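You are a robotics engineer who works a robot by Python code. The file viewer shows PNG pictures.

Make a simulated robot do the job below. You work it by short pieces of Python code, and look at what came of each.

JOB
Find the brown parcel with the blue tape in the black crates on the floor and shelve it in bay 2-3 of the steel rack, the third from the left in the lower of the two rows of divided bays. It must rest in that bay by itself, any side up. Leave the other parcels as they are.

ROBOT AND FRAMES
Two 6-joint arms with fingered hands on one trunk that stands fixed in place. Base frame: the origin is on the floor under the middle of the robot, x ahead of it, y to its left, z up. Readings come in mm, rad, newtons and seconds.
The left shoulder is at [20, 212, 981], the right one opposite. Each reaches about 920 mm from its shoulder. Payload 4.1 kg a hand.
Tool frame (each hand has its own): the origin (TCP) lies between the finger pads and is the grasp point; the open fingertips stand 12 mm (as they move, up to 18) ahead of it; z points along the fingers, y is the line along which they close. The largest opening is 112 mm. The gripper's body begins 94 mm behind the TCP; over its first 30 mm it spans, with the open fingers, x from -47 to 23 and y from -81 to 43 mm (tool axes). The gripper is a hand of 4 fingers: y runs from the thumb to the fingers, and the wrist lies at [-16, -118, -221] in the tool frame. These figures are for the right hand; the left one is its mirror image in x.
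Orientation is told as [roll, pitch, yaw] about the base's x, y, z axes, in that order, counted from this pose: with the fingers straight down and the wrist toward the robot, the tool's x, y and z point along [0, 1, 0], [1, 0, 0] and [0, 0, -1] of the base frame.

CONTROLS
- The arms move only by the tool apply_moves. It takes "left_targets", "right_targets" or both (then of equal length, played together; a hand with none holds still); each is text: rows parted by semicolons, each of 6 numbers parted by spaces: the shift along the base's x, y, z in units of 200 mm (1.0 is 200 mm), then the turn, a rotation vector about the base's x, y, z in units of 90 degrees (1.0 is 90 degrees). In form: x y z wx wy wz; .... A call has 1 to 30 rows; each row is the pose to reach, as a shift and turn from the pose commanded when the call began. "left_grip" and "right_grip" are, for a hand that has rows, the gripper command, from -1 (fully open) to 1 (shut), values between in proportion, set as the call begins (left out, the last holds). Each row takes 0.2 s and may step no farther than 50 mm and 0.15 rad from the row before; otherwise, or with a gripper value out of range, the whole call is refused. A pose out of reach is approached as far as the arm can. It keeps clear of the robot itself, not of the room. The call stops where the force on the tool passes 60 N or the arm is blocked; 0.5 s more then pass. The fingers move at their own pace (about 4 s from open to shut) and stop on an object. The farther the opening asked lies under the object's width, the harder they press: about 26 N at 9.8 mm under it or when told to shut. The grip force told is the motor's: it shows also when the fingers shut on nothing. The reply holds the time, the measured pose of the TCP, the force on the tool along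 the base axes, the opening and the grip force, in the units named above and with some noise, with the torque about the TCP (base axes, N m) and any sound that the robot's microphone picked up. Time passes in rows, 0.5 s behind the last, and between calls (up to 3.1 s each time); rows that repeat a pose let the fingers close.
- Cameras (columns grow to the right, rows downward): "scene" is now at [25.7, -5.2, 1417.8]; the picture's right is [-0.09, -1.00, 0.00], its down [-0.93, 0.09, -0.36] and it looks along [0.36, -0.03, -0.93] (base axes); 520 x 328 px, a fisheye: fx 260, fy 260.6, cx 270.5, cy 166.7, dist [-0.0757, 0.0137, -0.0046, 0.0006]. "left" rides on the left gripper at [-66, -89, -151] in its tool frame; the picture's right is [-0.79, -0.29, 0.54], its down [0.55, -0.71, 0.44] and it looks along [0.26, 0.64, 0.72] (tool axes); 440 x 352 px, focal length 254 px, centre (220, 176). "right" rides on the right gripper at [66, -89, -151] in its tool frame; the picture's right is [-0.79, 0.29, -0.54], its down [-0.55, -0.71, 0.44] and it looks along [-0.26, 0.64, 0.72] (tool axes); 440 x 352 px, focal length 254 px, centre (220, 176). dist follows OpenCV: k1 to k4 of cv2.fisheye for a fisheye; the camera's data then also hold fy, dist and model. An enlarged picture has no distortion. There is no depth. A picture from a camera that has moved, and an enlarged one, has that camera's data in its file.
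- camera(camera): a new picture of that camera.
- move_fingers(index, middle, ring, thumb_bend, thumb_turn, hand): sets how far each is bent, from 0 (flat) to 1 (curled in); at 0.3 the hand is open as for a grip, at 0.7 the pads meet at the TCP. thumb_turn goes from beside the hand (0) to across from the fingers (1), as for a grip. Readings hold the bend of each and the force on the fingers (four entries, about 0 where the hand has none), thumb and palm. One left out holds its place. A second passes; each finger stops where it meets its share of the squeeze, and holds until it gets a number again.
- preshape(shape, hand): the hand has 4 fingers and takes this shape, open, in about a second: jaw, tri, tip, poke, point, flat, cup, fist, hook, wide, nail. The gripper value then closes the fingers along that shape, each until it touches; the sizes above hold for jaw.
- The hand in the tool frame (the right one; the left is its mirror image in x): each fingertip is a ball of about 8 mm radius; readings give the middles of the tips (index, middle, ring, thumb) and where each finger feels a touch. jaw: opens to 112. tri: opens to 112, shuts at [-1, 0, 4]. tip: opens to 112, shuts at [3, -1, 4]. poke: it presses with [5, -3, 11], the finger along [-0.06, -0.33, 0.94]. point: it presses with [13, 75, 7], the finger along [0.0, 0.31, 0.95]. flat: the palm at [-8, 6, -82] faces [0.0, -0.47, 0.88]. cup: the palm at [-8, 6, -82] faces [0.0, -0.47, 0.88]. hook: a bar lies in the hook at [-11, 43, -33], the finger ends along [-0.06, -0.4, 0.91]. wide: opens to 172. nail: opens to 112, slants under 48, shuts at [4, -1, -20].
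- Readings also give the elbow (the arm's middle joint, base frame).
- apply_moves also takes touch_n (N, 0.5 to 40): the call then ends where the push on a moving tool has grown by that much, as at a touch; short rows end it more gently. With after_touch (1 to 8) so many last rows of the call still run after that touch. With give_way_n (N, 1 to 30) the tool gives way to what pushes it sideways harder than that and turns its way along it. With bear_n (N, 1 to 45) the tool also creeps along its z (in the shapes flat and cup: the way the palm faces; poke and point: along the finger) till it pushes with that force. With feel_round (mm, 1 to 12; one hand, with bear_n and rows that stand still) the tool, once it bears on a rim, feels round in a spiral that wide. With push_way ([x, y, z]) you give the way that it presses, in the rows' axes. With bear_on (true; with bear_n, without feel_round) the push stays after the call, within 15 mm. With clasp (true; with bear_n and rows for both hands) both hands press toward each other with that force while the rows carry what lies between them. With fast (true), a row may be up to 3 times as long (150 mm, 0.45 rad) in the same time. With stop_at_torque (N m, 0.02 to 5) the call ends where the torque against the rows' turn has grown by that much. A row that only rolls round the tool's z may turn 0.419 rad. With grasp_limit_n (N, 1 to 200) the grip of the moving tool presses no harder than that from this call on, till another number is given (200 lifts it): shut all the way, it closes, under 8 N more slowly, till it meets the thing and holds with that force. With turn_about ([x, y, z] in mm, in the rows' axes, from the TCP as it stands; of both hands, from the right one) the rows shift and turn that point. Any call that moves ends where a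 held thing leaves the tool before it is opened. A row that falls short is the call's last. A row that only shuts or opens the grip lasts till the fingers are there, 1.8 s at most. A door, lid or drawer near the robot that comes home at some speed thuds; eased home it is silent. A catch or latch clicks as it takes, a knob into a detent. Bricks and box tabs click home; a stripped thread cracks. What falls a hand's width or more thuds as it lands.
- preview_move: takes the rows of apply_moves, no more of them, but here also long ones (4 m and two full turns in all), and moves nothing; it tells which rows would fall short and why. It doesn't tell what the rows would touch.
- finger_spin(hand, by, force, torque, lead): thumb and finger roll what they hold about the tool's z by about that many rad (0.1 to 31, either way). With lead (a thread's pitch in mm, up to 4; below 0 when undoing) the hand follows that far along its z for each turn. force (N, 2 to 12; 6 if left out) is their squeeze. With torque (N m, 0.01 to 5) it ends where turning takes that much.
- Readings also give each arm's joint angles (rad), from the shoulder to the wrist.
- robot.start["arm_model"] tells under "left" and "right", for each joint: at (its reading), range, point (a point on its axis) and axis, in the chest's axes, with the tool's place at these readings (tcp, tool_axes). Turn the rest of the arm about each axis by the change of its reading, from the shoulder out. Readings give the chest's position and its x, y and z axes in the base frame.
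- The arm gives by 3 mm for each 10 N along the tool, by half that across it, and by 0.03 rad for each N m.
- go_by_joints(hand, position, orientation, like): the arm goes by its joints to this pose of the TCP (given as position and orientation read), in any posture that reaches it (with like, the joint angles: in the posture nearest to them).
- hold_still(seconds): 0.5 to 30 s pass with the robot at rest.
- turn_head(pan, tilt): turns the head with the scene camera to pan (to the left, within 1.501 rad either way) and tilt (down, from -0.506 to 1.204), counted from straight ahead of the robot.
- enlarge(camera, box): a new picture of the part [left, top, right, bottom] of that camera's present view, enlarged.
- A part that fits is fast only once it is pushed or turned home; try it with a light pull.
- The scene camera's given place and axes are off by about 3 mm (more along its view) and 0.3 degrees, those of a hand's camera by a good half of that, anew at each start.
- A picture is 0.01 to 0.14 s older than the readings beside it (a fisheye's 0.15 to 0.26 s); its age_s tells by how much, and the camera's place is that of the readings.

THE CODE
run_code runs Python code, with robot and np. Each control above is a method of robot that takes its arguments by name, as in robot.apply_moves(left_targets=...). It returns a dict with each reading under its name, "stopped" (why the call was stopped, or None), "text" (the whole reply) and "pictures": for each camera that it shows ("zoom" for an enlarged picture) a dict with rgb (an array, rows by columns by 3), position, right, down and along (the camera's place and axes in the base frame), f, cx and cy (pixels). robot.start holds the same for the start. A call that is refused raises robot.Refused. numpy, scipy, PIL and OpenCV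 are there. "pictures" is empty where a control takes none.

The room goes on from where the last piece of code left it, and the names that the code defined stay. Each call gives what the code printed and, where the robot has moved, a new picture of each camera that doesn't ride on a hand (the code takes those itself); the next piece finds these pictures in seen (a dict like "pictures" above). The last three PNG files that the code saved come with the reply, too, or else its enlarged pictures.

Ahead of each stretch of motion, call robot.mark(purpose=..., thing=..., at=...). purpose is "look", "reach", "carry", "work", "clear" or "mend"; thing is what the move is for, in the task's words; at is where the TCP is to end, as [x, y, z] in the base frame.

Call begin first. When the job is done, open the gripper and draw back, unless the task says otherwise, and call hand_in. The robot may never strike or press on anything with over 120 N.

Request:
begin()

```text
The code runs in /workdir/runs/start0.
t: 0.0
left_position: [313.6, 486.1, 1160.3]
left_orientation: [-0.001, -0.001, -0.002]
left_force: [-0.4, -0.8, 0.0]
left_ft_torque: [-0.01, 0.04, 0.0]
left_gripper_width: 111.4
left_grip_force: 0.1
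left_shape: jaw
left_bend: [0.3, 0.3, 0.3, 0.3, 0.97]
left_finger forces: [0.1, 0.0, 0.0, 0.0, 0.0, 0.1]
left_fingertips: [[-11.6, 62.4, 4.6], [10.5, 64.1, 4.5], [33.5, 63.2, 0.6], [0.6, -64.3, 1.5]]
left_joint angles: [0.37, -0.234, 0.0, 1.56, -0.04, 1.093, -0.485]
left_elbow: [-28.4, 321.3, 1335.0]
right_position: [464.1, 0.0, 1067.0]
right_orientation: [0.0, 0.001, 0.317]
right_force: [1.0, 0.6, 1.2]
right_ft_torque: [0.0, 0.0, 0.01]
right_gripper_width: 111.6
right_grip_force: 0.1
right_shape: jaw
right_bend: [0.3, 0.3, 0.3, 0.3, 0.97]
right_finger forces: [0.0, 0.0, 0.0, 0.0, 0.0, 0.0]
right_fingertips: [[12.2, 62.6, 3.6], [-10.9, 63.8, 3.6], [-33.7, 64.0, -0.4], [0.6, -63.5, 2.1]]
right_joint angles: [-0.749, 0.311, 0.0, 1.925, -0.829, 0.677, 0.929]
right_elbow: [130.7, -235.8, 1340.1]
chest position: [0.7, -0.2, 981.0]
chest axes: [[1.0, 0.0, 0.0], [0.0, 1.0, 0.0], [0.0, 0.0, 1.0]]
head pan, tilt: [-0.093, 1.201]
at 0 s; pictures: scene
```

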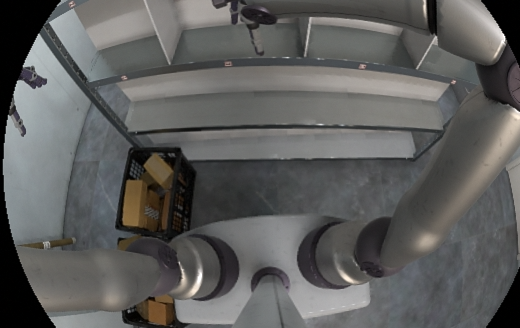

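```python
import json
print(robot.start.keys())
print(robot.start['arm_model'])
p=robot.start['pictures']['scene']
print({k:v for k,v in p.items() if k!='rgb'})
from PIL import Image
r=robot.enlarge(camera='scene',box=[100,130,220,250])
r=robot.enlarge(camera='scene',box=[100,225,220,328])
r=robot.enlarge(camera='scene',box=[60,0,360,170])
```

```text
dict_keys(['stopped', 'text', 't', 'left_position', 'left_orientation', 'left_force', 'left_ft_torque', 'left_gripper_width', 'left_grip_force', 'left_shape', 'left_bend', 'left_finger forces', 'left_fingertips', 'left_joint angles', 'left_elbow', 'right_position', 'right_orientation', 'right_force', 'right_ft_torque', 'right_gripper_width', 'right_grip_force', 'right_shape', 'right_bend', 'right_finger forces', 'right_fingertips', 'right_joint angles', 'right_elbow', 'chest position', 'chest axes', 'head pan, tilt', 'pictures', 'arm_model'])
{'left': {'at': [0.37053, -0.2337, 0.0, 1.56102, -0.04032, 1.09205, -0.48538], 'range': [[-2.25147, 2.25147], [-1.46608, 2.05949], [0.0, 0.0], [0.03491, 2.56563], [-2.86234, 2.86234], [-2.00713, 2.00713], [-3.00197, 3.00197]], 'point': [[20.0, 156.6, -151.4], [20.0, 211.9, 0.0], [-4.1, 240.4, 105.3], [-27.4, 321.7, 354.4], [45.7, 367.9, 398.1], [195.2, 502.1, 400.7], [237.5, 502.0, 344.9]], 'axis': [[0.0, 0.3429, 0.9394], [-0.3622, 0.8756, -0.3196], [0.0, 0.0, 0.0], [-0.3622, 0.8756, -0.3196], [-0.9046, -0.4128, -0.1059], [-0.3709, 0.885, -0.2814], [-0.6031, 0.0009, 0.7977]], 'slides': [False, False, False, False, False, False, False], 'tcp': [313.8, 485.4, 179.5], 'tool_axes': [[0.0014, 1.0, 0.0], [1.0, -0.0014, 0.0015], [0.0015, 0.0, -1.0]]}, 'right': {'at': [-0.7491, 0.31137, 0.0, 1.92527, -0.82938, 0.67666, 0.92782], 'range': [[-2.25147, 2.25147], [-1.46608, 2.05949], [0.0, 0.0],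 [0.03491, 2.56563], [-2.86234, 2.86234], [-2.00713, 2.00713], [-3.00197, 3.00197]], 'point': [[20.0, -156.6, -151.4], [20.0, -211.9, 0.0], [45.1, -226.5, 107.8], [128.8, -234.5, 357.1], [197.0, -165.7, 353.5], [356.6, -52.5, 307.9], [396.7, -39.4, 252.0]], 'axis': [[0.0, 0.3429, -0.9394], [-0.681, 0.6879, 0.2511], [0.0, 0.0, 0.0], [-0.681, 0.6879, 0.2511], [0.5758, 0.7149, -0.3968], [-0.7936, 0.3719, -0.4816], [0.5721, 0.1866, -0.7987]], 'slides': [False, False, False, False, False, False, False], 'tcp': [463.9, -0.1, 86.5], 'tool_axes': [[-0.31, 0.9507, 0.0], [0.9507, 0.31, -0.0001], [-0.0001, 0.0, -1.0]]}}
{'position': array([  25.7,   -5.2, 1417.8]), 'right': array([-0.0929, -0.9957,  0.    ]), 'down': array([-0.928 ,  0.0866, -0.3624]), 'along': array([ 0.3608, -0.0337, -0.932 ]), 'f': 260.0, 'cx': 270.5, 'cy': 166.7, 'fy': 260.6, 'dist': array([-0.0757,  0.0137, -0.0046,  0.0006]), 'model': 'fisheye', 'age_s': 0.184}
at 0 s; pictures: 002_zoom.png, 003_zoom.png, 004_zoom.png
```

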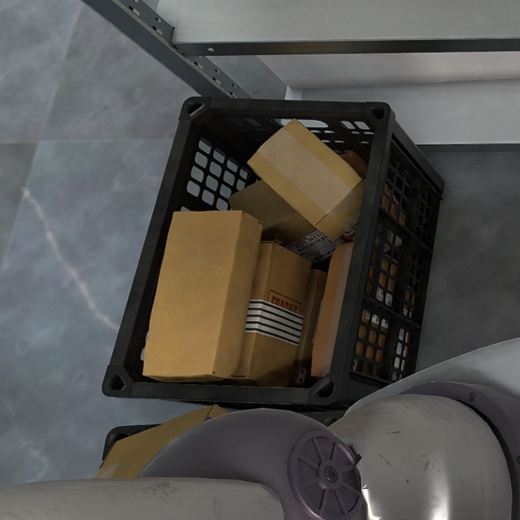

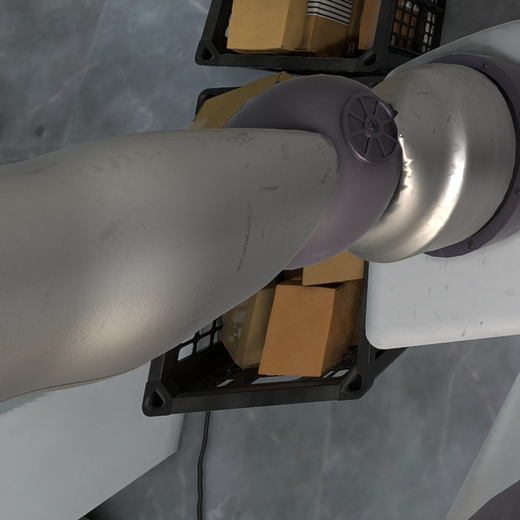

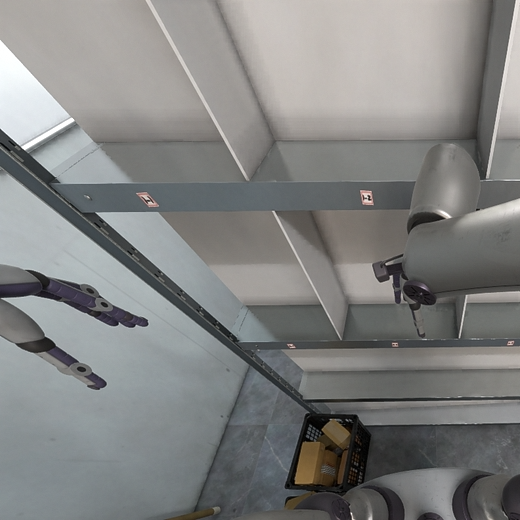

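```python
import cv2
def info(p): return {k:(np.round(v,4).tolist() if isinstance(v,np.ndarray) else v) for k,v in p.items() if k!='rgb'}
def save(p,name,s=1):
    im=Image.fromarray(p['rgb'].astype(np.uint8))
    if s!=1: im=im.resize((int(im.width*s),int(im.height*s)),Image.LANCZOS)
    im.save(name)
L0=robot.camera(camera='left')['pictures']['left']; save(L0,'l0.png',2); print(info(L0))
R0=robot.camera(camera='right')['pictures']['right']; save(R0,'r0.png',2); print(info(R0))
Z=robot.enlarge(camera='scene',box=[260,0,520,160])['pictures']['zoom']; save(Z,'z0.png',2); print(info(Z))
```

```text
{'position': [224.1, 418.8, 1311.2], 'right': [-0.2858, -0.7921, -0.5393], 'down': [-0.7091, 0.5534, -0.4369], 'along': [0.6445, 0.2576, -0.7199], 'f': 253.6, 'cx': 220.0, 'cy': 176.0, 'age_s': 0.023}
{'position': [358.6, 35.7, 1218.4], 'right': [0.5181, -0.6636, 0.5398], 'down': [-0.5047, -0.7466, -0.4334], 'along': [0.6905, -0.0479, -0.7217], 'f': 253.6, 'cx': 220.0, 'cy': 176.0, 'age_s': 0.042}
{'position': [25.7, -5.2, 1417.8], 'right': [-0.0929, -0.9957, 0.0], 'down': [-0.928, 0.0866, -0.3624], 'along': [0.3608, -0.0337, -0.932], 'f': 237.0, 'cx': 11.5, 'cy': 508.1, 'age_s': 0.184}
at 0 s; pictures: l0.png, r0.png, z0.png
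```

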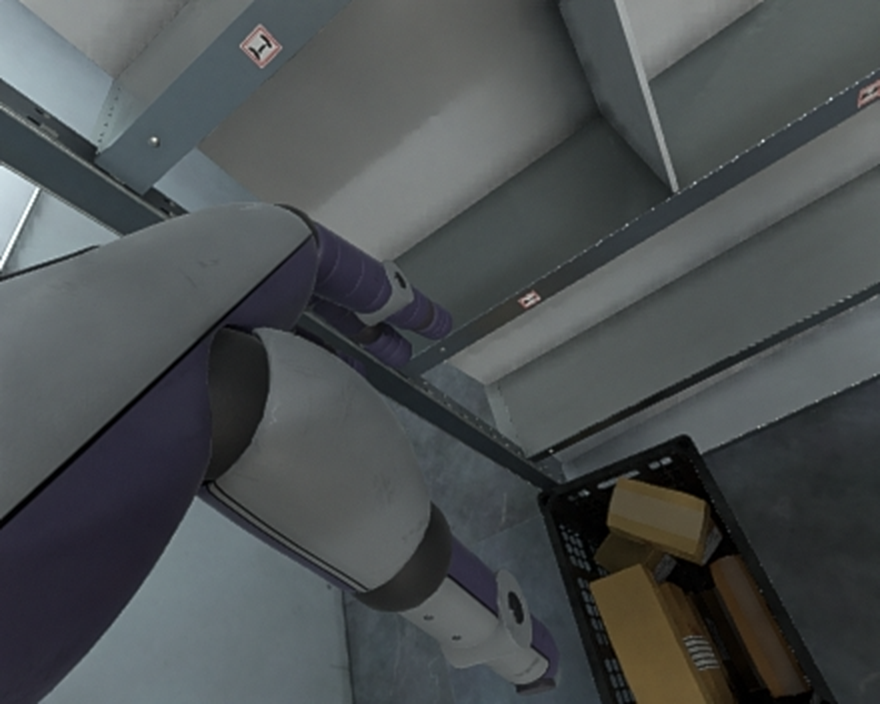

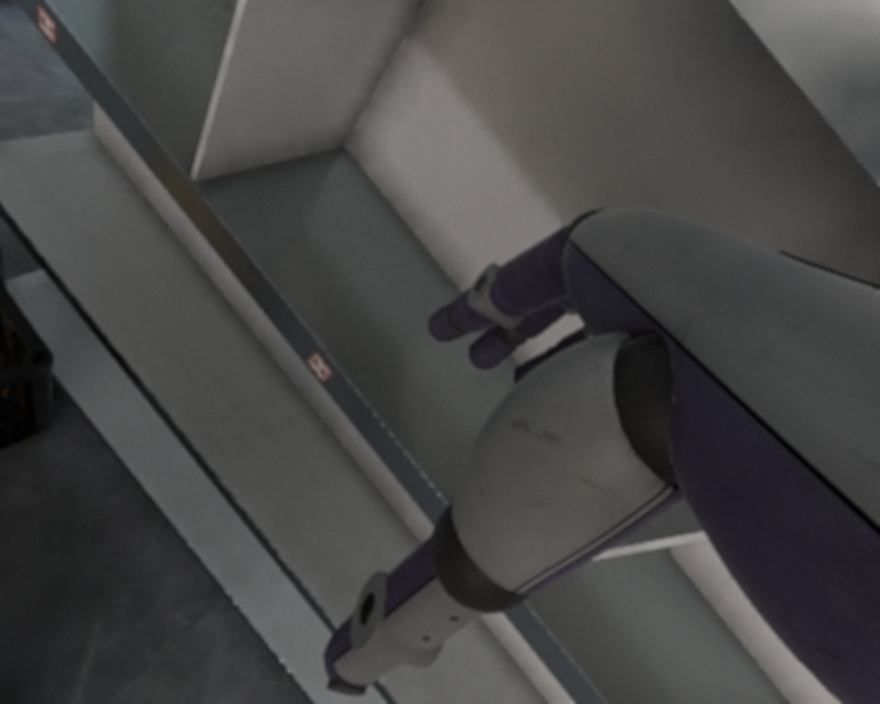

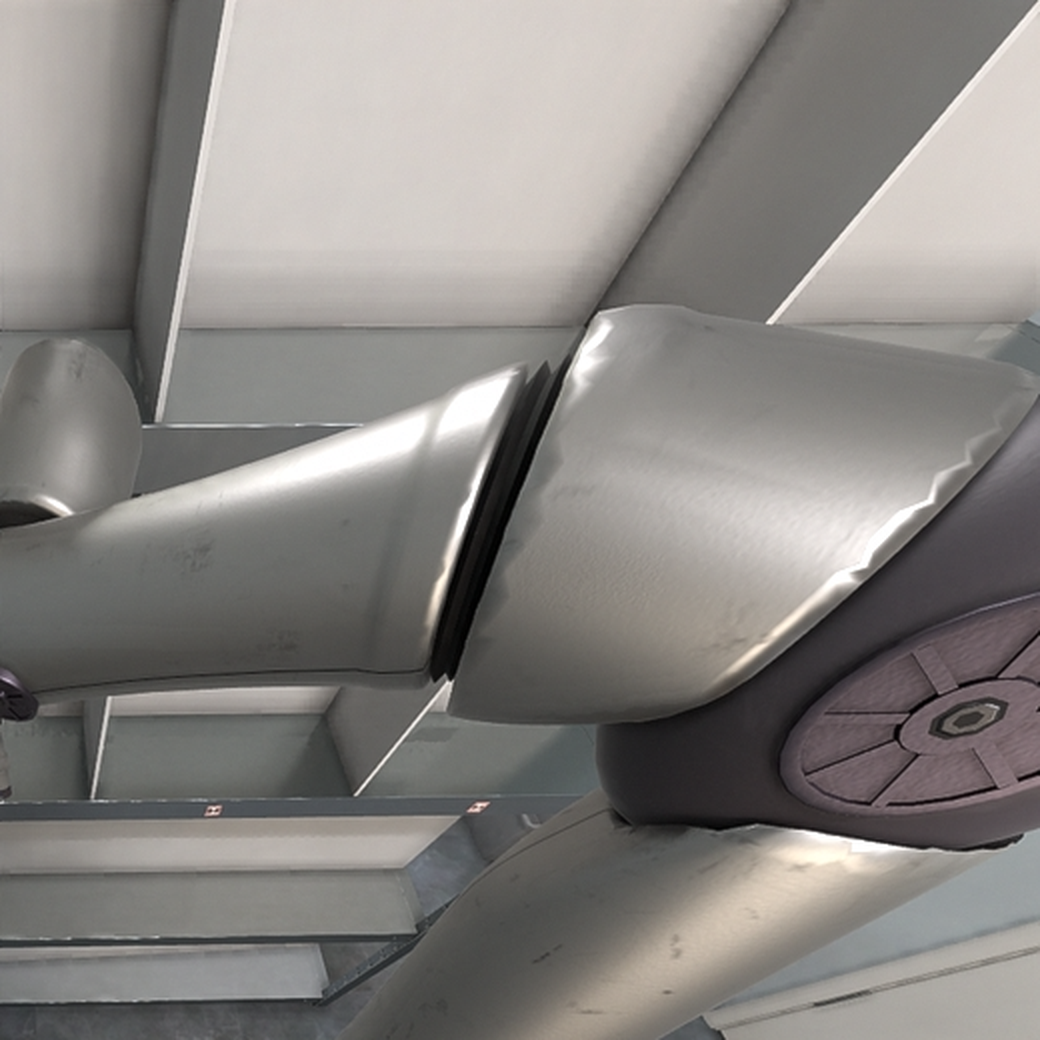

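```python
def ray(p,u,v):
    f=p['f']; fy=p.get('fy',f)
    x=(u-p['cx'])/f; y=(v-p['cy'])/fy
    if p.get('model')=='fisheye':
        k=p['dist']; td=np.hypot(x,y); t=td
        for _ in range(30):
            t=td/(1+k[0]*t**2+k[1]*t**4+k[2]*t**6+k[3]*t**8)
        s=np.sin(t)/max(td,1e-9); d=np.array([x*s,y*s,np.cos(t)])
    else:
        d=np.array([x,y,1.]); d/=np.linalg.norm(d)
    R=np.array([p['right'],p['down'],p['along']]).T
    return np.array(p['position'],float),R@d
def proj(p,P):
    R=np.array([p['right'],p['down'],p['along']])
    d=R@(np.array(P,float)-p['position'])
    f=p['f']; fy=p.get('fy',f)
    if p.get('model')=='fisheye':
        k=p['dist']; r=np.hypot(d[0],d[1]); t=np.arctan2(r,d[2]); td=t*(1+k[0]*t**2+k[1]*t**4+k[2]*t**6+k[3]*t**8)
        return np.array([p['cx']+f*td*d[0]/r,p['cy']+fy*td*d[1]/r])
    return np.array([p['cx']+f*d[0]/d[2],p['cy']+fy*d[1]/d[2]])
def onplane(p,u,v,ax,val):
    o,d=ray(p,u,v); return o+d*(val-o[ax])/d[ax]
def tri(*obs):
    A=np.zeros((3,3));b=np.zeros(3);rs=[]
    for p,u,v in obs:
        o,d=ray(p,u,v); M=np.eye(3)-np.outer(d,d); A+=M; b+=M@o; rs.append((o,M))
    X=np.linalg.solve(A,b)
    return np.round(X,1),[round(float(np.linalg.norm(M@(X-o))),1) for o,M in rs]
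S0=robot.camera(camera='scene')['pictures']['scene']; save(S0,'s0.png',3)
ZA=robot.enlarge(camera='scene',box=[100,130,220,250])['pictures']['zoom']
ZB=robot.enlarge(camera='scene',box=[200,10,320,130])['pictures']['zoom']; save(ZB,'zb.png',2)
ZC=robot.enlarge(camera='scene',box=[290,0,470,130])['pictures']['zoom']; save(ZC,'zc.png',2)
print(info(ZB),info(ZC))
print('lab21',tri((S0,124,77),(L0,264.5,150)))
print('lab21',tri((S0,124,77),(R0,23,11)))
print('lab22',tri((S0,228,64),(R0,159.5,183.5)))
print('crate FL',tri((ZA,190,103),(L0,271,247)))
print('crate FR',tri((ZA,388,107),(L0,343,219)))
```

```text
{'position': [25.7, -5.2, 1417.8], 'right': [-0.0929, -0.9957, 0.0], 'down': [-0.928, 0.0866, -0.3624], 'along': [0.3608, -0.0337, -0.932], 'f': 869.0, 'cx': 305.0, 'cy': 643.1, 'age_s': 0.184} {'position': [25.7, -5.2, 1417.8], 'right': [-0.0929, -0.9957, 0.0], 'down': [-0.928, 0.0866, -0.3624], 'along': [0.3608, -0.0337, -0.932], 'f': 380.7, 'cx': -29.1, 'cy': 515.7, 'age_s': 0.184}
lab21 (array([634.3, 456.6, 838.5]), [0.5, 0.5])
lab21 (array([626. , 449.4, 846.4]), [0.6, 0.6])
lab22 (array([599.2,  73.7, 841.4]), [0.7, 0.7])
crate FL (array([618.8, 680.5, 332.5]), [5.0, 5.0])
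crate FR (array([587.1, 387.7, 317. ]), [0.4, 0.4])
at 0 s; pictures: s0.png, zb.png, zc.png
```

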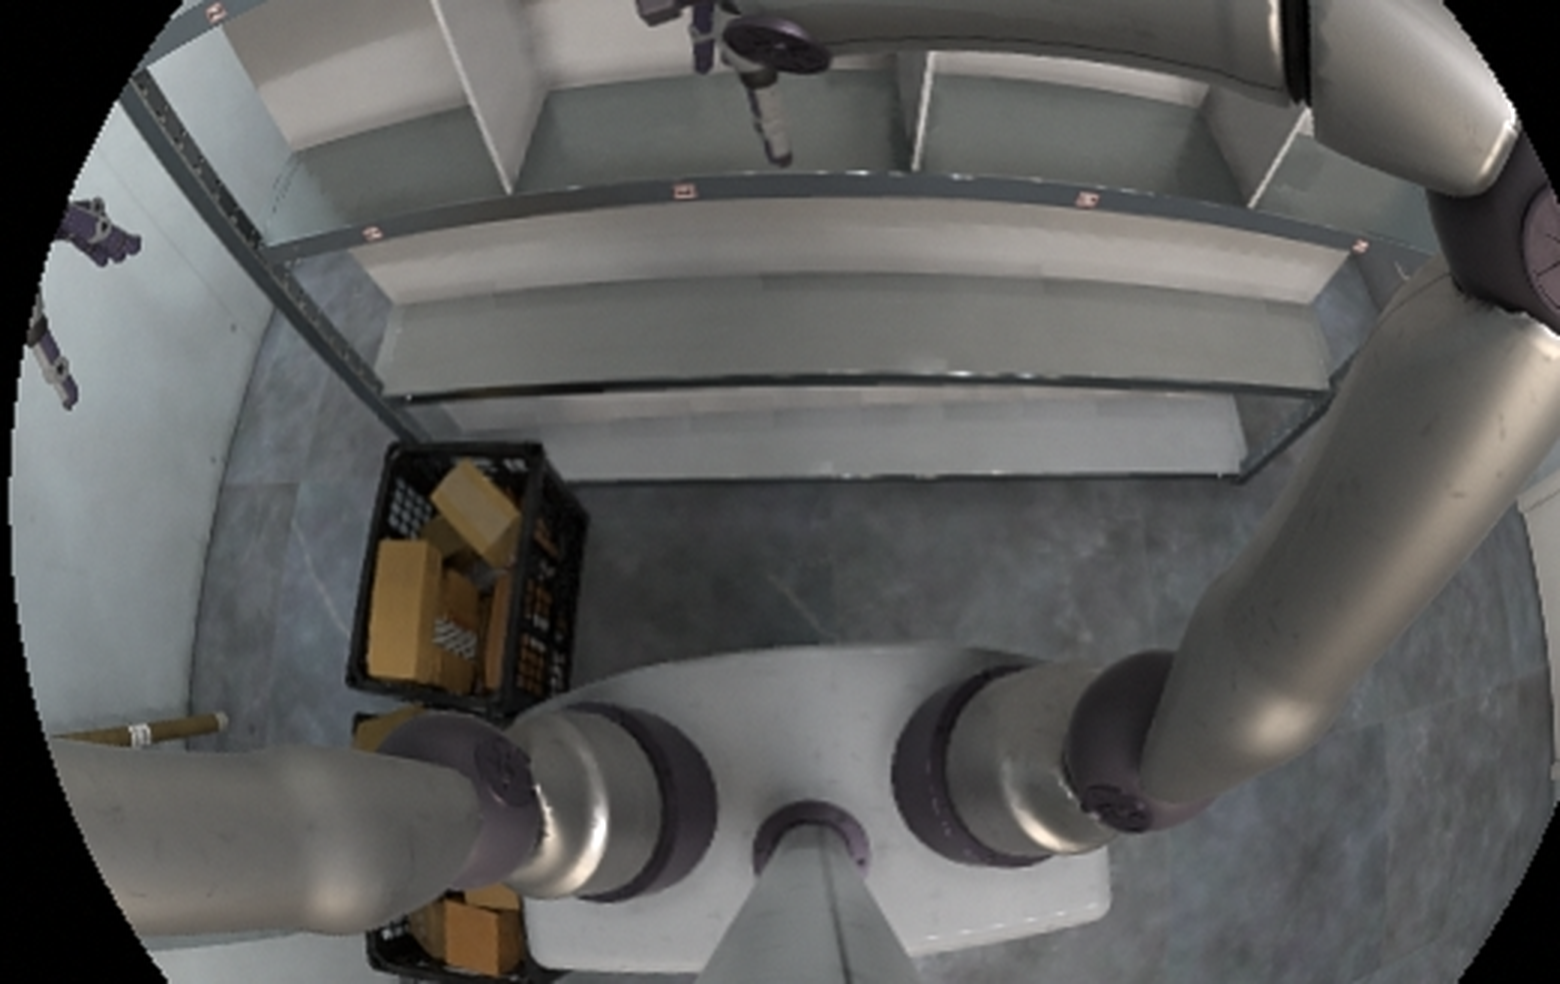

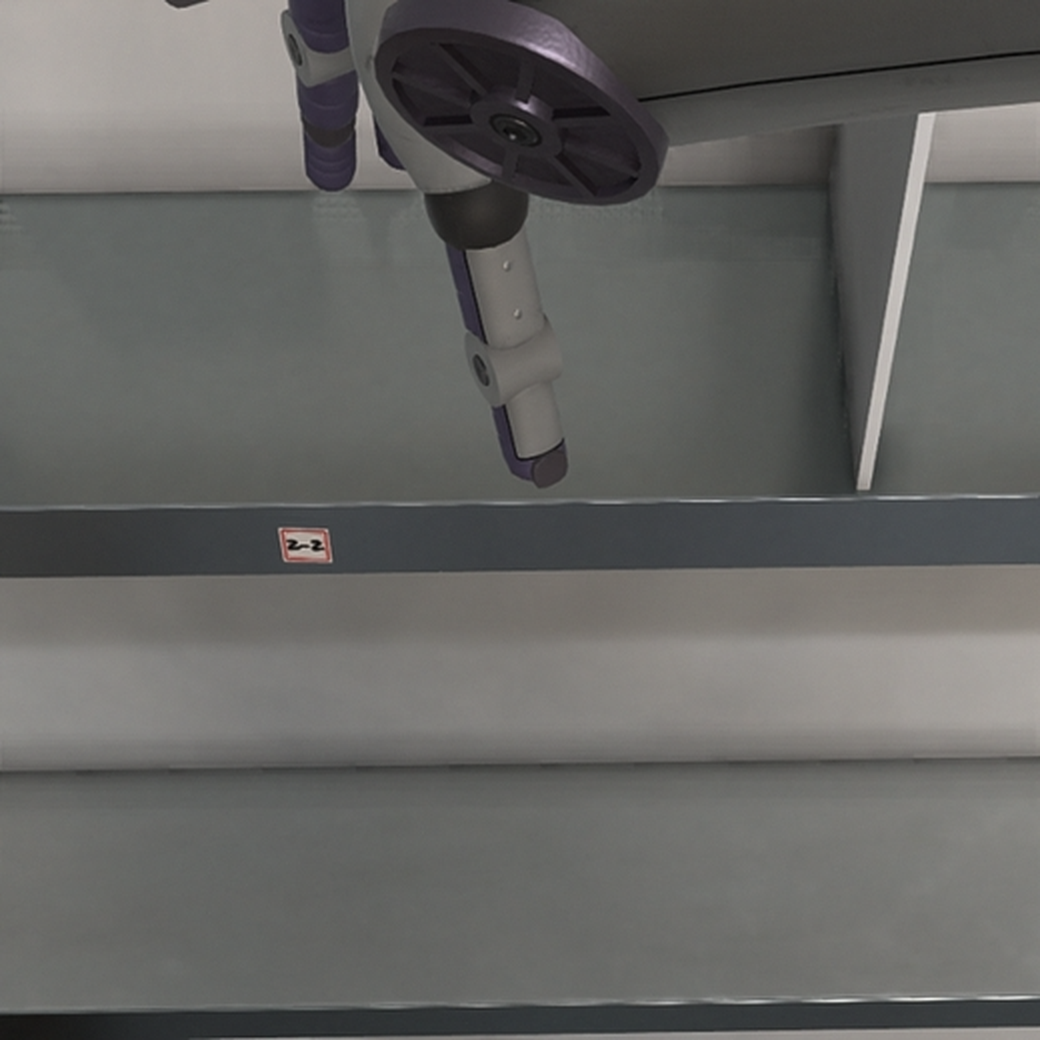

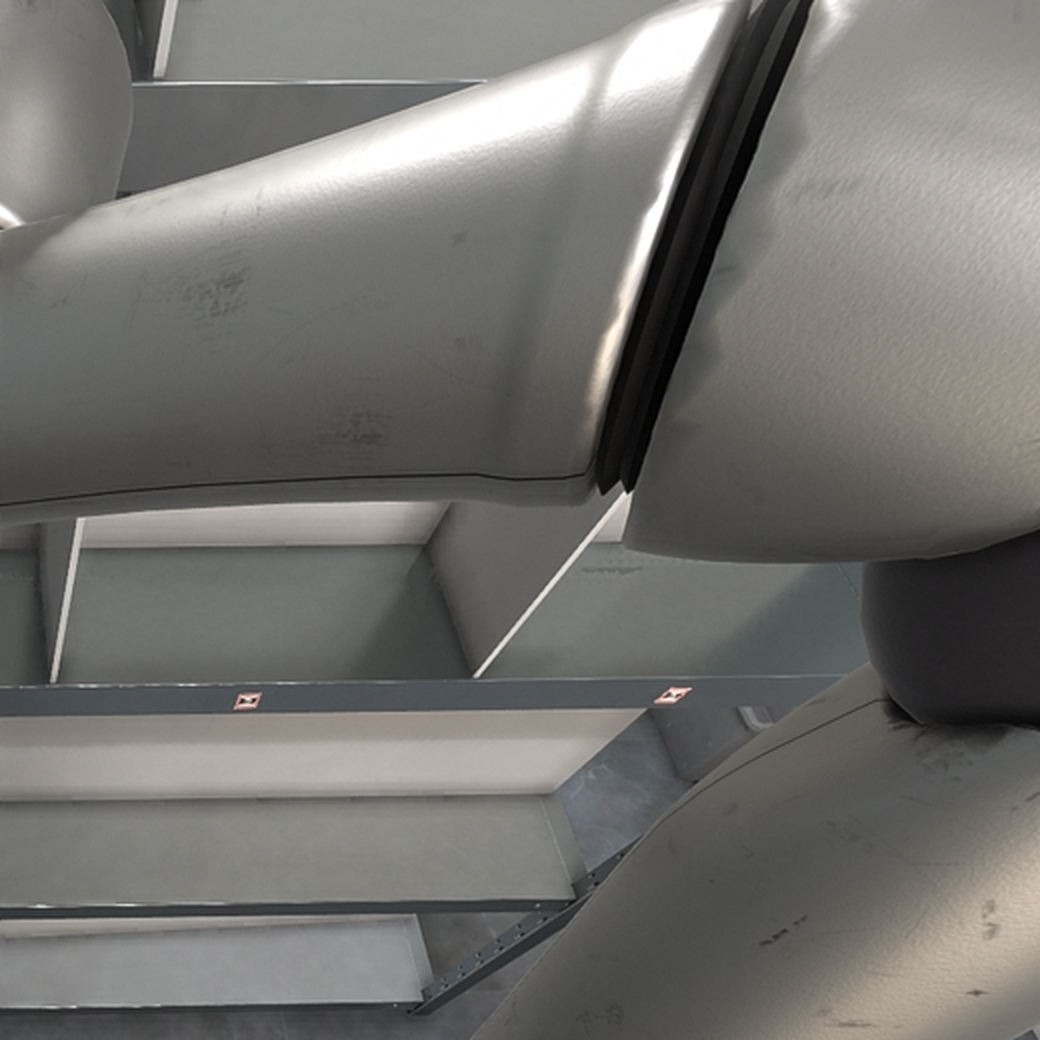

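```python
robot.mark(purpose='look',thing='the black crates',at=[313.6,486.1,1160.3])
r=robot.turn_head(pan=1.25,tilt=1.05)
print(r['text'])
S1=robot.camera(camera='scene')['pictures']['scene']; save(S1,'s1.png',3); print(info(S1))
```

```text
t: 1.9
left_position: [313.6, 486.1, 1160.3]
left_orientation: [-0.001, -0.001, -0.002]
left_force: [0.4, -1.1, -0.3]
left_ft_torque: [0.02, -0.01, 0.01]
left_gripper_width: 111.4
left_grip_force: 0.0
left_shape: jaw
left_bend: [0.3, 0.3, 0.3, 0.3, 0.97]
left_finger forces: [0.0, 0.1, 0.1, 0.0, 0.1, 0.0]
left_fingertips: [[-11.6, 62.4, 4.6], [10.5, 64.1, 4.5], [33.5, 63.2, 0.6], [0.6, -64.3, 1.5]]
left_joint angles: [0.37, -0.234, 0.0, 1.56, -0.04, 1.093, -0.485]
left_elbow: [-28.4, 321.3, 1335.0]
right_position: [464.2, 0.0, 1067.0]
right_orientation: [0.0, 0.001, 0.317]
right_force: [-0.8, 0.3, -0.2]
right_ft_torque: [-0.02, 0.04, 0.0]
right_gripper_width: 111.6
right_grip_force: 0.1
right_shape: jaw
right_bend: [0.3, 0.3, 0.3, 0.3, 0.97]
right_finger forces: [0.0, 0.1, 0.0, 0.1, 0.0, 0.0]
right_fingertips: [[12.2, 62.6, 3.6], [-10.9, 63.8, 3.6], [-33.7, 64.0, -0.4], [0.6, -63.5, 2.1]]
right_joint angles: [-0.749, 0.311, 0.0, 1.925, -0.829, 0.677, 0.929]
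right_elbow: [126.1, -234.5, 1340.0]
chest position: [0.7, -0.2, 981.0]
chest axes: [[1.0, 0.0, 0.0], [0.0, 1.0, 0.0], [0.0, 0.0, 1.0]]
head pan, tilt: [1.248, 1.049]
{'position': [-8.9, 63.1, 1427.0], 'right': [0.9483, -0.3173, 0.0], 'down': [-0.2752, -0.8223, -0.498], 'along': [0.158, 0.4723, -0.8672], 'f': 260.0, 'cx': 270.5, 'cy': 166.7, 'fy': 260.6, 'dist': [-0.0757, 0.0137, -0.0046, 0.0006], 'model': 'fisheye', 'age_s': 0.176}
at 2 s; pictures: scene, s1.png
```

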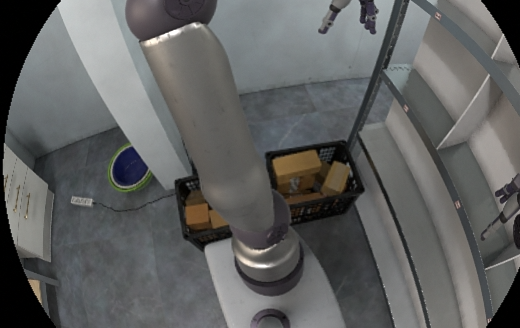

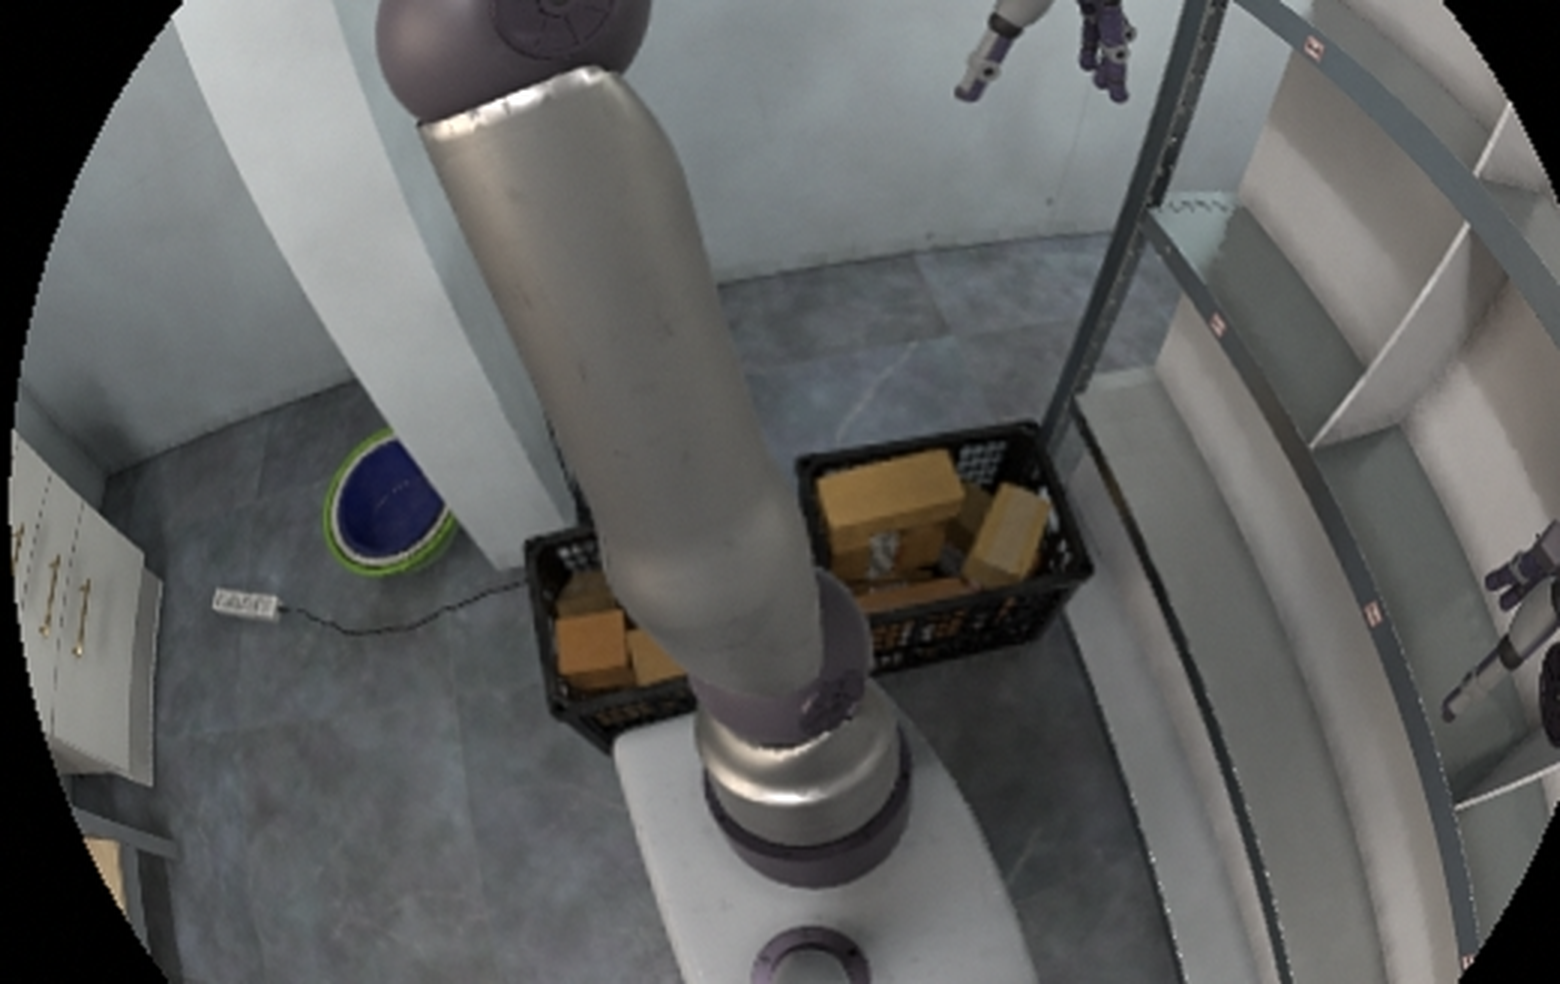

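```python
Z1a=robot.enlarge(camera='scene',box=[262,130,368,236])['pictures']['zoom']; save(Z1a,'z1a.png',2)
Z1b=robot.enlarge(camera='scene',box=[155,160,255,260])['pictures']['zoom']; save(Z1b,'z1b.png',2)
ZL0=robot.enlarge(camera='left',box=[265,200,425,352])['pictures']['zoom']; save(ZL0,'zl0.png',2)
print('pillar',onplane(S1,497/3,568/3,2,0), onplane(S1,585/3,520/3,2,0))
for uv in [(528,540),(555,715),(800,458),(1035,422),(1092,572)]:
    print(onplane(S1,uv[0]/3,uv[1]/3,2,320))
```

```text
pillar [-445.05308447  895.69150096    0.        ] [-2.27155855e+02  9.48307824e+02 -2.27373675e-13]
[-283.72247081  744.0556006   320.        ]
[-294.18308693  434.2897377   320.        ]
[200.34067843 749.84254854 320.        ]
[627.83041977 691.8568775  320.        ]
[586.89977729 390.74576463 320.        ]
at 2 s; pictures: z1a.png, z1b.png, zl0.png
```

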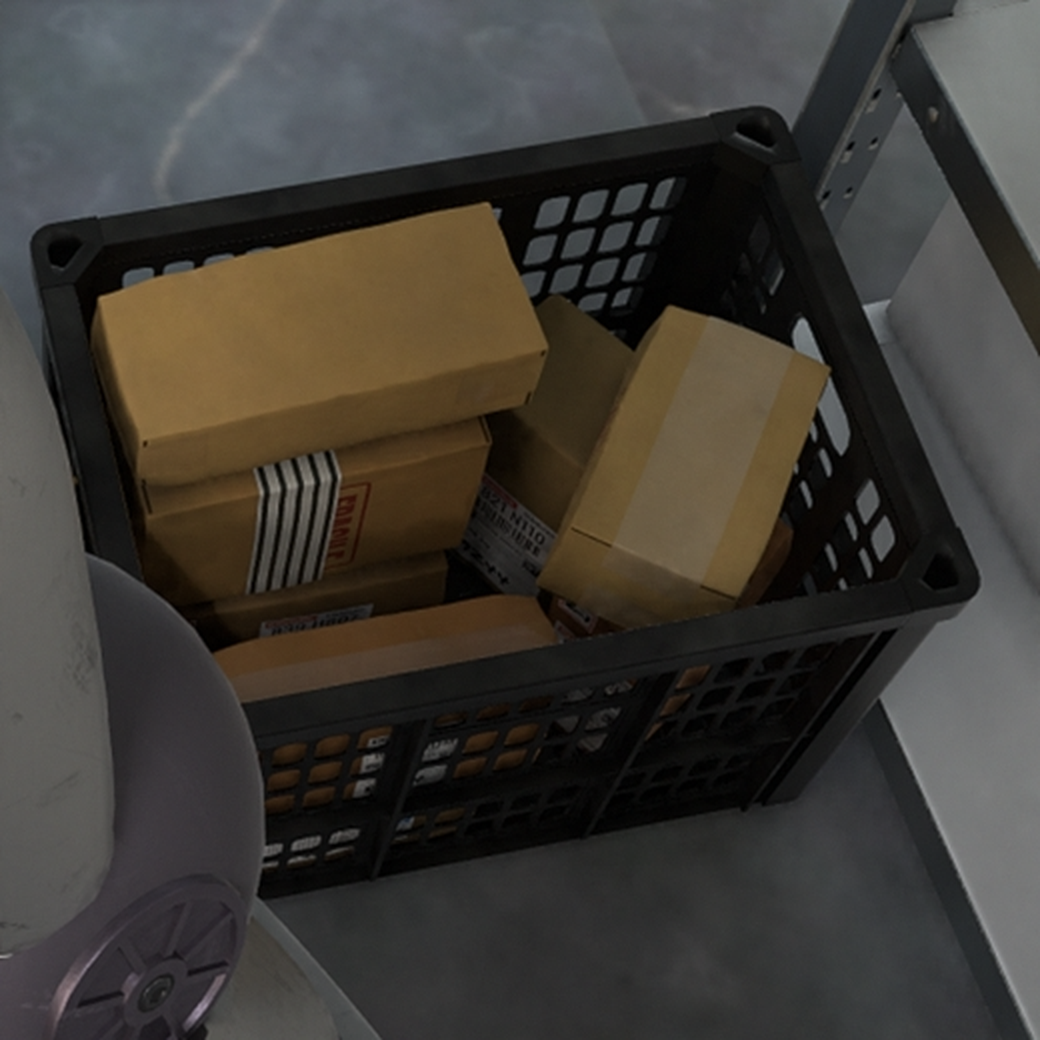

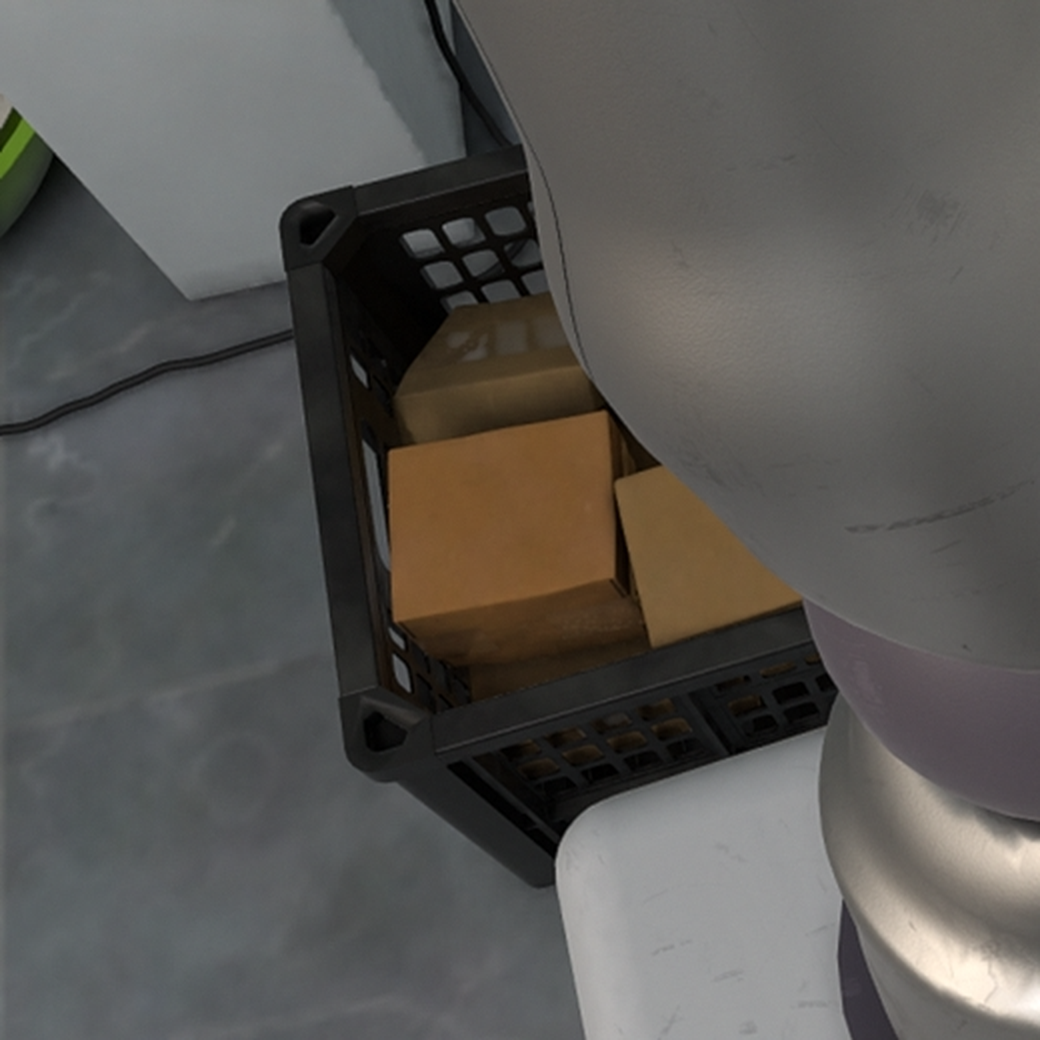

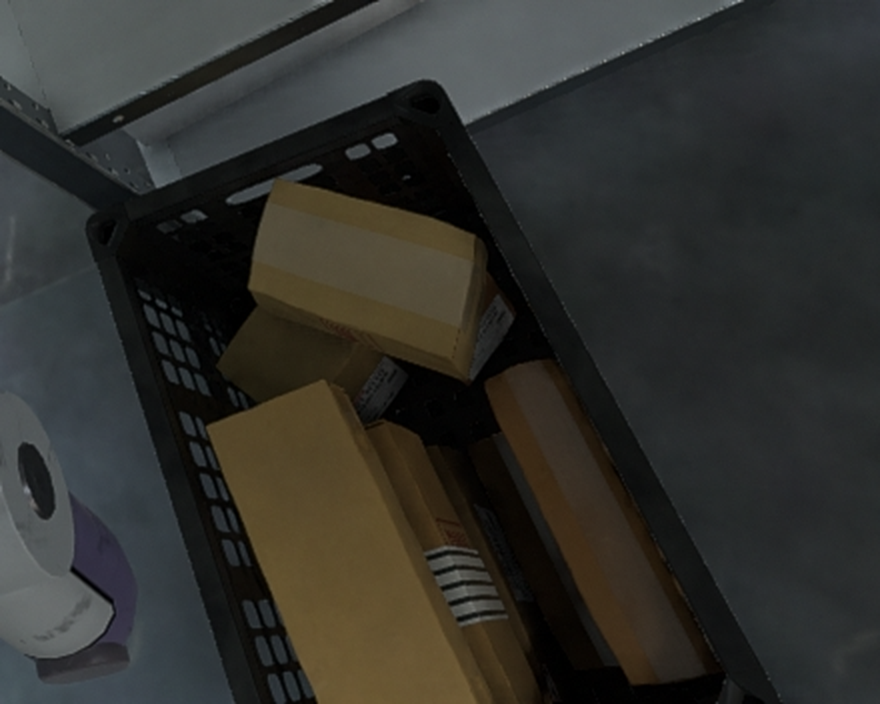

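```python
from scipy.spatial.transform import Rotation as Rot, Slerp
from scipy.optimize import least_squares
AM=robot.start['arm_model']; CH=np.array([0,0,981.])
RB=np.array([[0,1,0],[1,0,0],[0,0,-1.]]).T
def o2R(o): return Rot.from_euler('xyz',o).as_matrix()@RB
def R2o(R): return Rot.from_matrix(R@RB.T).as_euler('xyz')
def fk(h,q):
    m=AM[h]; R=np.eye(3); t=np.zeros(3); pts=[]
    for i in range(7):
        p=np.array(m['point'][i]); a=np.array(m['axis'][i]); pts.append(R@p+t+CH)
        if np.linalg.norm(a)>0:
            Ri=Rot.from_rotvec(a/np.linalg.norm(a)*(q[i]-m['at'][i])).as_matrix()
            t=t+R@(p-Ri@p); R=R@Ri
    return R@np.array(m['tcp'])+t+CH, R@np.array(m['tool_axes']).T, np.array(pts)
IDX=[0,1,3,4,5,6]
def ik(h,P,R,q0):
    m=AM[h]; lo=np.array(m['range'])[IDX,0]; hi=np.array(m['range'])[IDX,1]
    def full(x):
        q=np.zeros(7); q[IDX]=x; return q
    def f(x):
        p,r,_=fk(h,full(x)); return np.r_[(p-P),300*Rot.from_matrix(r@R.T).as_rotvec()]
    s=least_squares(f,np.clip(np.array(q0)[IDX],lo+1e-4,hi-1e-4),bounds=(lo,hi))
    return full(s.x),np.linalg.norm(s.fun)
CMD={'left':(np.array(robot.start['left_position']),o2R(robot.start['left_orientation'])),'right':(np.array(robot.start['right_position']),o2R(robot.start['right_orientation']))}
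last=r
def handcam(P,R,h='left'):
    R0_=o2R(robot.start['left_orientation']); P0=np.array(robot.start['left_position'])
    D=R@R0_.T
    return dict(position=P+D@(L0['position']-P0),right=D@L0['right'],down=D@L0['down'],along=D@L0['along'],f=253.6,cx=220,cy=176)
crate=[[-285,740,320],[-290,435,320],[150,430,320],[150,740,320],[0,580,250]]
for P,o in [([60,560,750],[0,0.3,0]),([30,560,700],[0,0.4,0.3]),([0,560,700],[0,0.4,0.8]),([0,560,700],[0,0.4,1.57]),([-50,600,700],[0,0.3,0.8]),([-30,560,700],[0,0.3,1.2])]:
    P=np.array(P,float);R=o2R(o); q,e=ik('left',P,R,last['left_joint angles'])
    c=handcam(P,R)
    print(P,o,np.round(q,2),round(e,1),'elbow',np.round(fk('left',q)[2][3]),'cam',np.round(c['position']),[np.round(proj(c,x)).tolist() for x in crate])
```

```text
[ 60. 560. 750.] [0, 0.3, 0] [ 1.45  0.3   0.    2.08  0.71  0.48 -2.1 ] 0.0 elbow [  37.  464. 1257.] cam [ 19. 492. 921.] [[325.0, 450.0], [506.0, 399.0], [333.0, 169.0], [223.0, 237.0], [316.0, 261.0]]
[ 30. 560. 700.] [0, 0.4, 0.3] [ 1.49  0.42  0.    2.09  0.82  0.28 -1.99] 0.0 elbow [  34.  497. 1223.] cam [ 28. 488. 874.] [[247.0, 388.0], [421.0, 392.0], [338.0, 144.0], [204.0, 186.0], [290.0, 231.0]]
[  0. 560. 700.] [0, 0.4, 0.8] [ 1.57  0.38  0.    2.44 -0.69 -0.27 -0.09] 0.0 elbow [  20.  488. 1233.] cam [ 32. 496. 874.] [[186.0, 315.0], [323.0, 388.0], [378.0, 159.0], [230.0, 136.0], [287.0, 215.0]]
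[  0. 560. 700.] [0, 0.4, 1.57] [ 1.49  0.4   0.    2.32  0.25 -0.17 -0.19] 0.0 elbow [  34.  491. 1230.] cam [ 68. 537. 874.] [[158.0, 213.0], [211.0, 333.0], [405.0, 238.0], [305.0, 109.0], [290.0, 209.0]]
[-50. 600. 700.] [0, 0.3, 0.8] [ 1.81  0.43  0.    2.36 -1.13 -0.41  0.14] 0.0 elbow [ -25.  494. 1223.] cam [-30. 524. 871.] [[212.0, 319.0], [368.0, 407.0], [424.0, 153.0], [262.0, 133.0], [320.0, 215.0]]
[-30. 560. 700.] [0, 0.3, 1.2] [ 1.65  0.4   0.    2.49 -0.42 -0.44 -0.03] 0.0 elbow [   5.  491. 1230.] cam [ 18. 498. 871.] [[177.0, 267.0], [273.0, 384.0], [428.0, 202.0], [284.0, 121.0], [307.0, 218.0]]
at 2 s; pictures: none, as the robot has not moved
```

```python
hid=[[-100,740,300],[-100,435,300],[150,430,300],[150,740,300],[20,580,250]]
for P,o in [([60,620,850],[0,0.4,0.8]),([60,650,800],[0,0.4,1.0]),([30,650,780],[0,0.45,1.1]),([30,620,750],[0,0.5,1.1]),([0,650,750],[0,0.4,1.0]),([20,640,800],[0,0.45,0.9])]:
    P=np.array(P,float);R=o2R(o); q,e=ik('left',P,R,last['left_joint angles'])
    c=handcam(P,R)
    print(P,o,np.round(q,2),round(e,1),'elbow',np.round(fk('left',q)[2][3]),'cam',np.round(c['position']),[np.round(proj(c,x)).tolist() for x in hid])
print()
for yaw in [0,0.4,0.8,1.2,1.57,2.0,2.4]:
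    for q0 in ([1.5,1.4,0,1.0,1.5,0.5,-2],[1.5,1.4,0,1.0,-0.5,-0.5,0]):
        q,e=ik('left',np.array([20,580,280.]),o2R([0,0,yaw]),q0); print(yaw,np.round(q,2),round(e,1))
```

```text
[ 60. 620. 850.] [0, 0.4, 0.8] [ 1.35  0.11  0.    1.99  0.12  0.5  -0.67] 0.0 elbow [  36.  407. 1300.] cam [  92.  556. 1024.] [[244.0, 259.0], [363.0, 302.0], [388.0, 201.0], [265.0, 175.0], [312.0, 233.0]]
[ 60. 650. 800.] [0, 0.4, 1.0] [ 1.37  0.25  0.    1.95  0.06  0.37 -0.45] 0.0 elbow [  46.  450. 1268.] cam [104. 594. 974.] [[241.0, 255.0], [359.0, 326.0], [412.0, 226.0], [280.0, 170.0], [318.0, 242.0]]
[ 30. 650. 780.] [0, 0.45, 1.1] [ 1.43  0.31  0.    1.93  0.05  0.37 -0.4 ] 0.0 elbow [  40.  467. 1254.] cam [ 84. 606. 955.] [[236.0, 232.0], [347.0, 309.0], [413.0, 215.0], [284.0, 149.0], [315.0, 225.0]]
[ 30. 620. 750.] [0, 0.5, 1.1] [ 1.42  0.34  0.    2.04 -0.02  0.28 -0.31] 0.0 elbow [  44.  476. 1245.] cam [ 88. 584. 925.] [[218.0, 219.0], [329.0, 294.0], [394.0, 199.0], [266.0, 134.0], [298.0, 211.0]]
[  0. 650. 750.] [0, 0.4, 1.0] [ 1.54  0.37  0.    1.89  0.36  0.33 -0.87] 0.0 elbow [  25.  485. 1236.] cam [ 44. 594. 924.] [[244.0, 236.0], [374.0, 310.0], [433.0, 199.0], [287.0, 145.0], [329.0, 222.0]]
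[ 20. 640. 800.] [0, 0.45, 0.9] [ 1.46  0.26  0.    1.92  0.15  0.46 -0.7 ] 0.0 elbow [  35.  453. 1266.] cam [ 64. 586. 975.] [[241.0, 236.0], [363.0, 289.0], [403.0, 186.0], [271.0, 149.0], [316.0, 215.0]]

0 [ 1.73  1.75  0.    0.65  1.03  0.84 -2.61] 0.0
0 [ 1.81  1.68  0.    1.18 -1.71 -0.71 -0.11] 0.0
0.4 [ 1.79  1.7   0.    0.87  1.48  0.71 -2.77] 0.0
0.4 [ 1.75  1.66  0.    1.36 -1.13 -0.78 -0.29] 0.0
0.8 [ 1.84  1.69  0.    1.06  2.01  0.7  -3.  ] 1.0
0.8 [ 1.67  1.66  0.    1.46 -0.66 -0.91 -0.29] 0.0
1.2 [ 1.85  1.71  0.    1.16  2.39  0.75 -3.  ] 21.0
1.2 [ 1.57  1.68  0.    1.48 -0.26 -1.   -0.16] 0.0
1.57 [ 1.81  1.71  0.    1.33  2.8   0.88 -3.  ] 27.4
1.57 [ 1.46  1.7   0.    1.44  0.11 -0.99 -0.  ] 0.0
2.0 [ 1.36  1.7   0.    1.32  0.57 -0.87  0.09] 0.0
2.0 [ 1.36  1.7   0.    1.32  0.57 -0.87  0.09] 0.0
2.4 [ 1.32  1.69  0.    1.15  1.07 -0.74 -0.01] 0.0
2.4 [ 1.32  1.69  0.    1.15  1.07 -0.74 -0.01] 0.0
at 2 s; pictures: none, as the robot has not moved
```

```python
from scipy.interpolate import CubicSpline
def path(h,wps,step=42.,astep=0.12,n=None,ease=True):
    P0,R0_=CMD[h]
    Ps=np.array([P0]+[np.array(w[0],float) for w in wps]); Rs=Rot.from_matrix(np.array([R0_]+[w[1] for w in wps]))
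    d=np.array([max(np.linalg.norm(Ps[i+1]-Ps[i])/step,(Rs[i+1]*Rs[i].inv()).magnitude()/astep,1e-3) for i in range(len(wps))])
    s=np.r_[0,np.cumsum(d)]
    if n is None: n=int(np.ceil(s[-1]+(1 if ease and s[-1]>2 else 0)))
    w=np.ones(n)
    if ease and n>3: w[0]=w[-1]=0.5
    t=np.cumsum(w)/w.sum()*s[-1]; t[-1]=s[-1]
    sl=Slerp(s,Rs)
    return [(np.array([np.interp(x,s,Ps[:,k]) for k in range(3)]),sl(x).as_matrix()) for x in t]
def rows(h,poses):
    P0,R0_=CMD[h]
    return '; '.join(' '.join('%.5f'%v for v in np.r_[(P-P0)/200,Rot.from_matrix(R@R0_.T).as_rotvec()/(np.pi/2)]) for P,R in poses)
def chk(h,poses,q=None,pr=True):
    q=np.array(last[h+'_joint angles']) if q is None else q
    for P,R in poses:
        q,e=ik(h,P,R,q); pts=fk(h,q)[2]
        if pr: print(np.round(P),np.round(q[IDX],2),round(e,1),'elb',np.round(pts[3]),'wr',np.round(pts[5]))
    return q
def brief(r,hs=('left',)):
    print('t',r['t'],'stopped',r['stopped'])
    for h in hs:
        for k in ['position','orientation','force','ft_torque','gripper_width','grip_force','finger forces','joint angles']: print(' ',h,k,r.get(h+'_'+k))
    for l in r['text'].split('\n'):
        if not l.startswith(('left_','right_','t:','chest','head')) or 'touch' in l: print(' >',l)
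def go(left=None,right=None,**kw):
    global last
    a={}
    if left: a['left_targets']=rows('left',left)
    if right: a['right_targets']=rows('right',right)
    r=robot.apply_moves(**a,**kw); last=r
    for h,ps in (('left',left),('right',right)):
        if ps:
            if r['stopped']: CMD[h]=(np.array(r[h+'_position']),o2R(r[h+'_orientation']))
            else: CMD[h]=ps[-1]
    brief(r,[h for h,ps in (('left',left),('right',right)) if ps]); return r
ps=path('left',[([40,640,790],o2R([0,0.42,1.05]))])
chk('left',ps)
print(robot.preview_move(left_targets=rows('left',ps))['text'])
```

```text
[ 302.  493. 1145.] [ 0.42 -0.25  1.61 -0.03  1.06 -0.49] 0.0 elb [ -31.  317. 1336.] wr [ 187.  506. 1368.]
[ 279.  505. 1114.] [ 0.53 -0.27  1.71 -0.    0.99 -0.5 ] 0.0 elb [ -35.  308. 1338.] wr [ 170.  514. 1340.]
[ 257.  518. 1083.] [ 0.64 -0.27  1.79  0.02  0.92 -0.52] 0.0 elb [ -33.  302. 1340.] wr [ 154.  522. 1313.]
[ 234.  531. 1052.] [ 0.75 -0.27  1.86  0.05  0.86 -0.54] 0.0 elb [ -26.  299. 1342.] wr [ 138.  530. 1285.]
[ 211.  544. 1021.] [ 0.85 -0.24  1.92  0.08  0.79 -0.57] 0.0 elb [ -16.  300. 1343.] wr [ 123.  539. 1257.]
[188. 557. 991.] [ 0.95 -0.21  1.96  0.11  0.73 -0.59] 0.0 elb [  -4.  308. 1342.] wr [ 109.  549. 1229.]
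[165. 569. 960.] [ 1.04 -0.16  2.    0.13  0.66 -0.61] 0.0 elb [   8.  321. 1339.] wr [  94.  560. 1201.]
[143. 582. 929.] [ 1.13 -0.1   2.02  0.15  0.6  -0.62] 0.0 elb [  19.  339. 1333.] wr [  80.  571. 1172.]
[120. 595. 898.] [ 1.21 -0.03  2.03  0.16  0.53 -0.61] 0.0 elb [  29.  361. 1324.] wr [  66.  584. 1143.]
[ 97. 608. 867.] [ 1.27  0.04  2.03  0.16  0.47 -0.59] 0.0 elb [  35.  386. 1311.] wr [  52.  597. 1114.]
[ 74. 621. 836.] [ 1.33  0.13  2.02  0.14  0.42 -0.56] 0.0 elb [  39.  413. 1296.] wr [  38.  611. 1085.]
[ 51. 634. 805.] [ 1.39  0.21  2.    0.11  0.37 -0.49] 0.0 elb [  41.  440. 1277.] wr [  24.  625. 1055.]
[ 40. 640. 790.] [ 1.41  0.26  1.98  0.08  0.34 -0.45] 0.0 elb [  41.  453. 1266.] wr [  17.  633. 1040.]
every row is in reach
left fingertips at the last pose, as now bent (base frame): [[78.0, 682.0, 761.0], [59.0, 694.0, 760.0], [40.0, 707.0, 764.0], [11.0, 588.0, 814.0]]
at 2 s; pictures: scene
```

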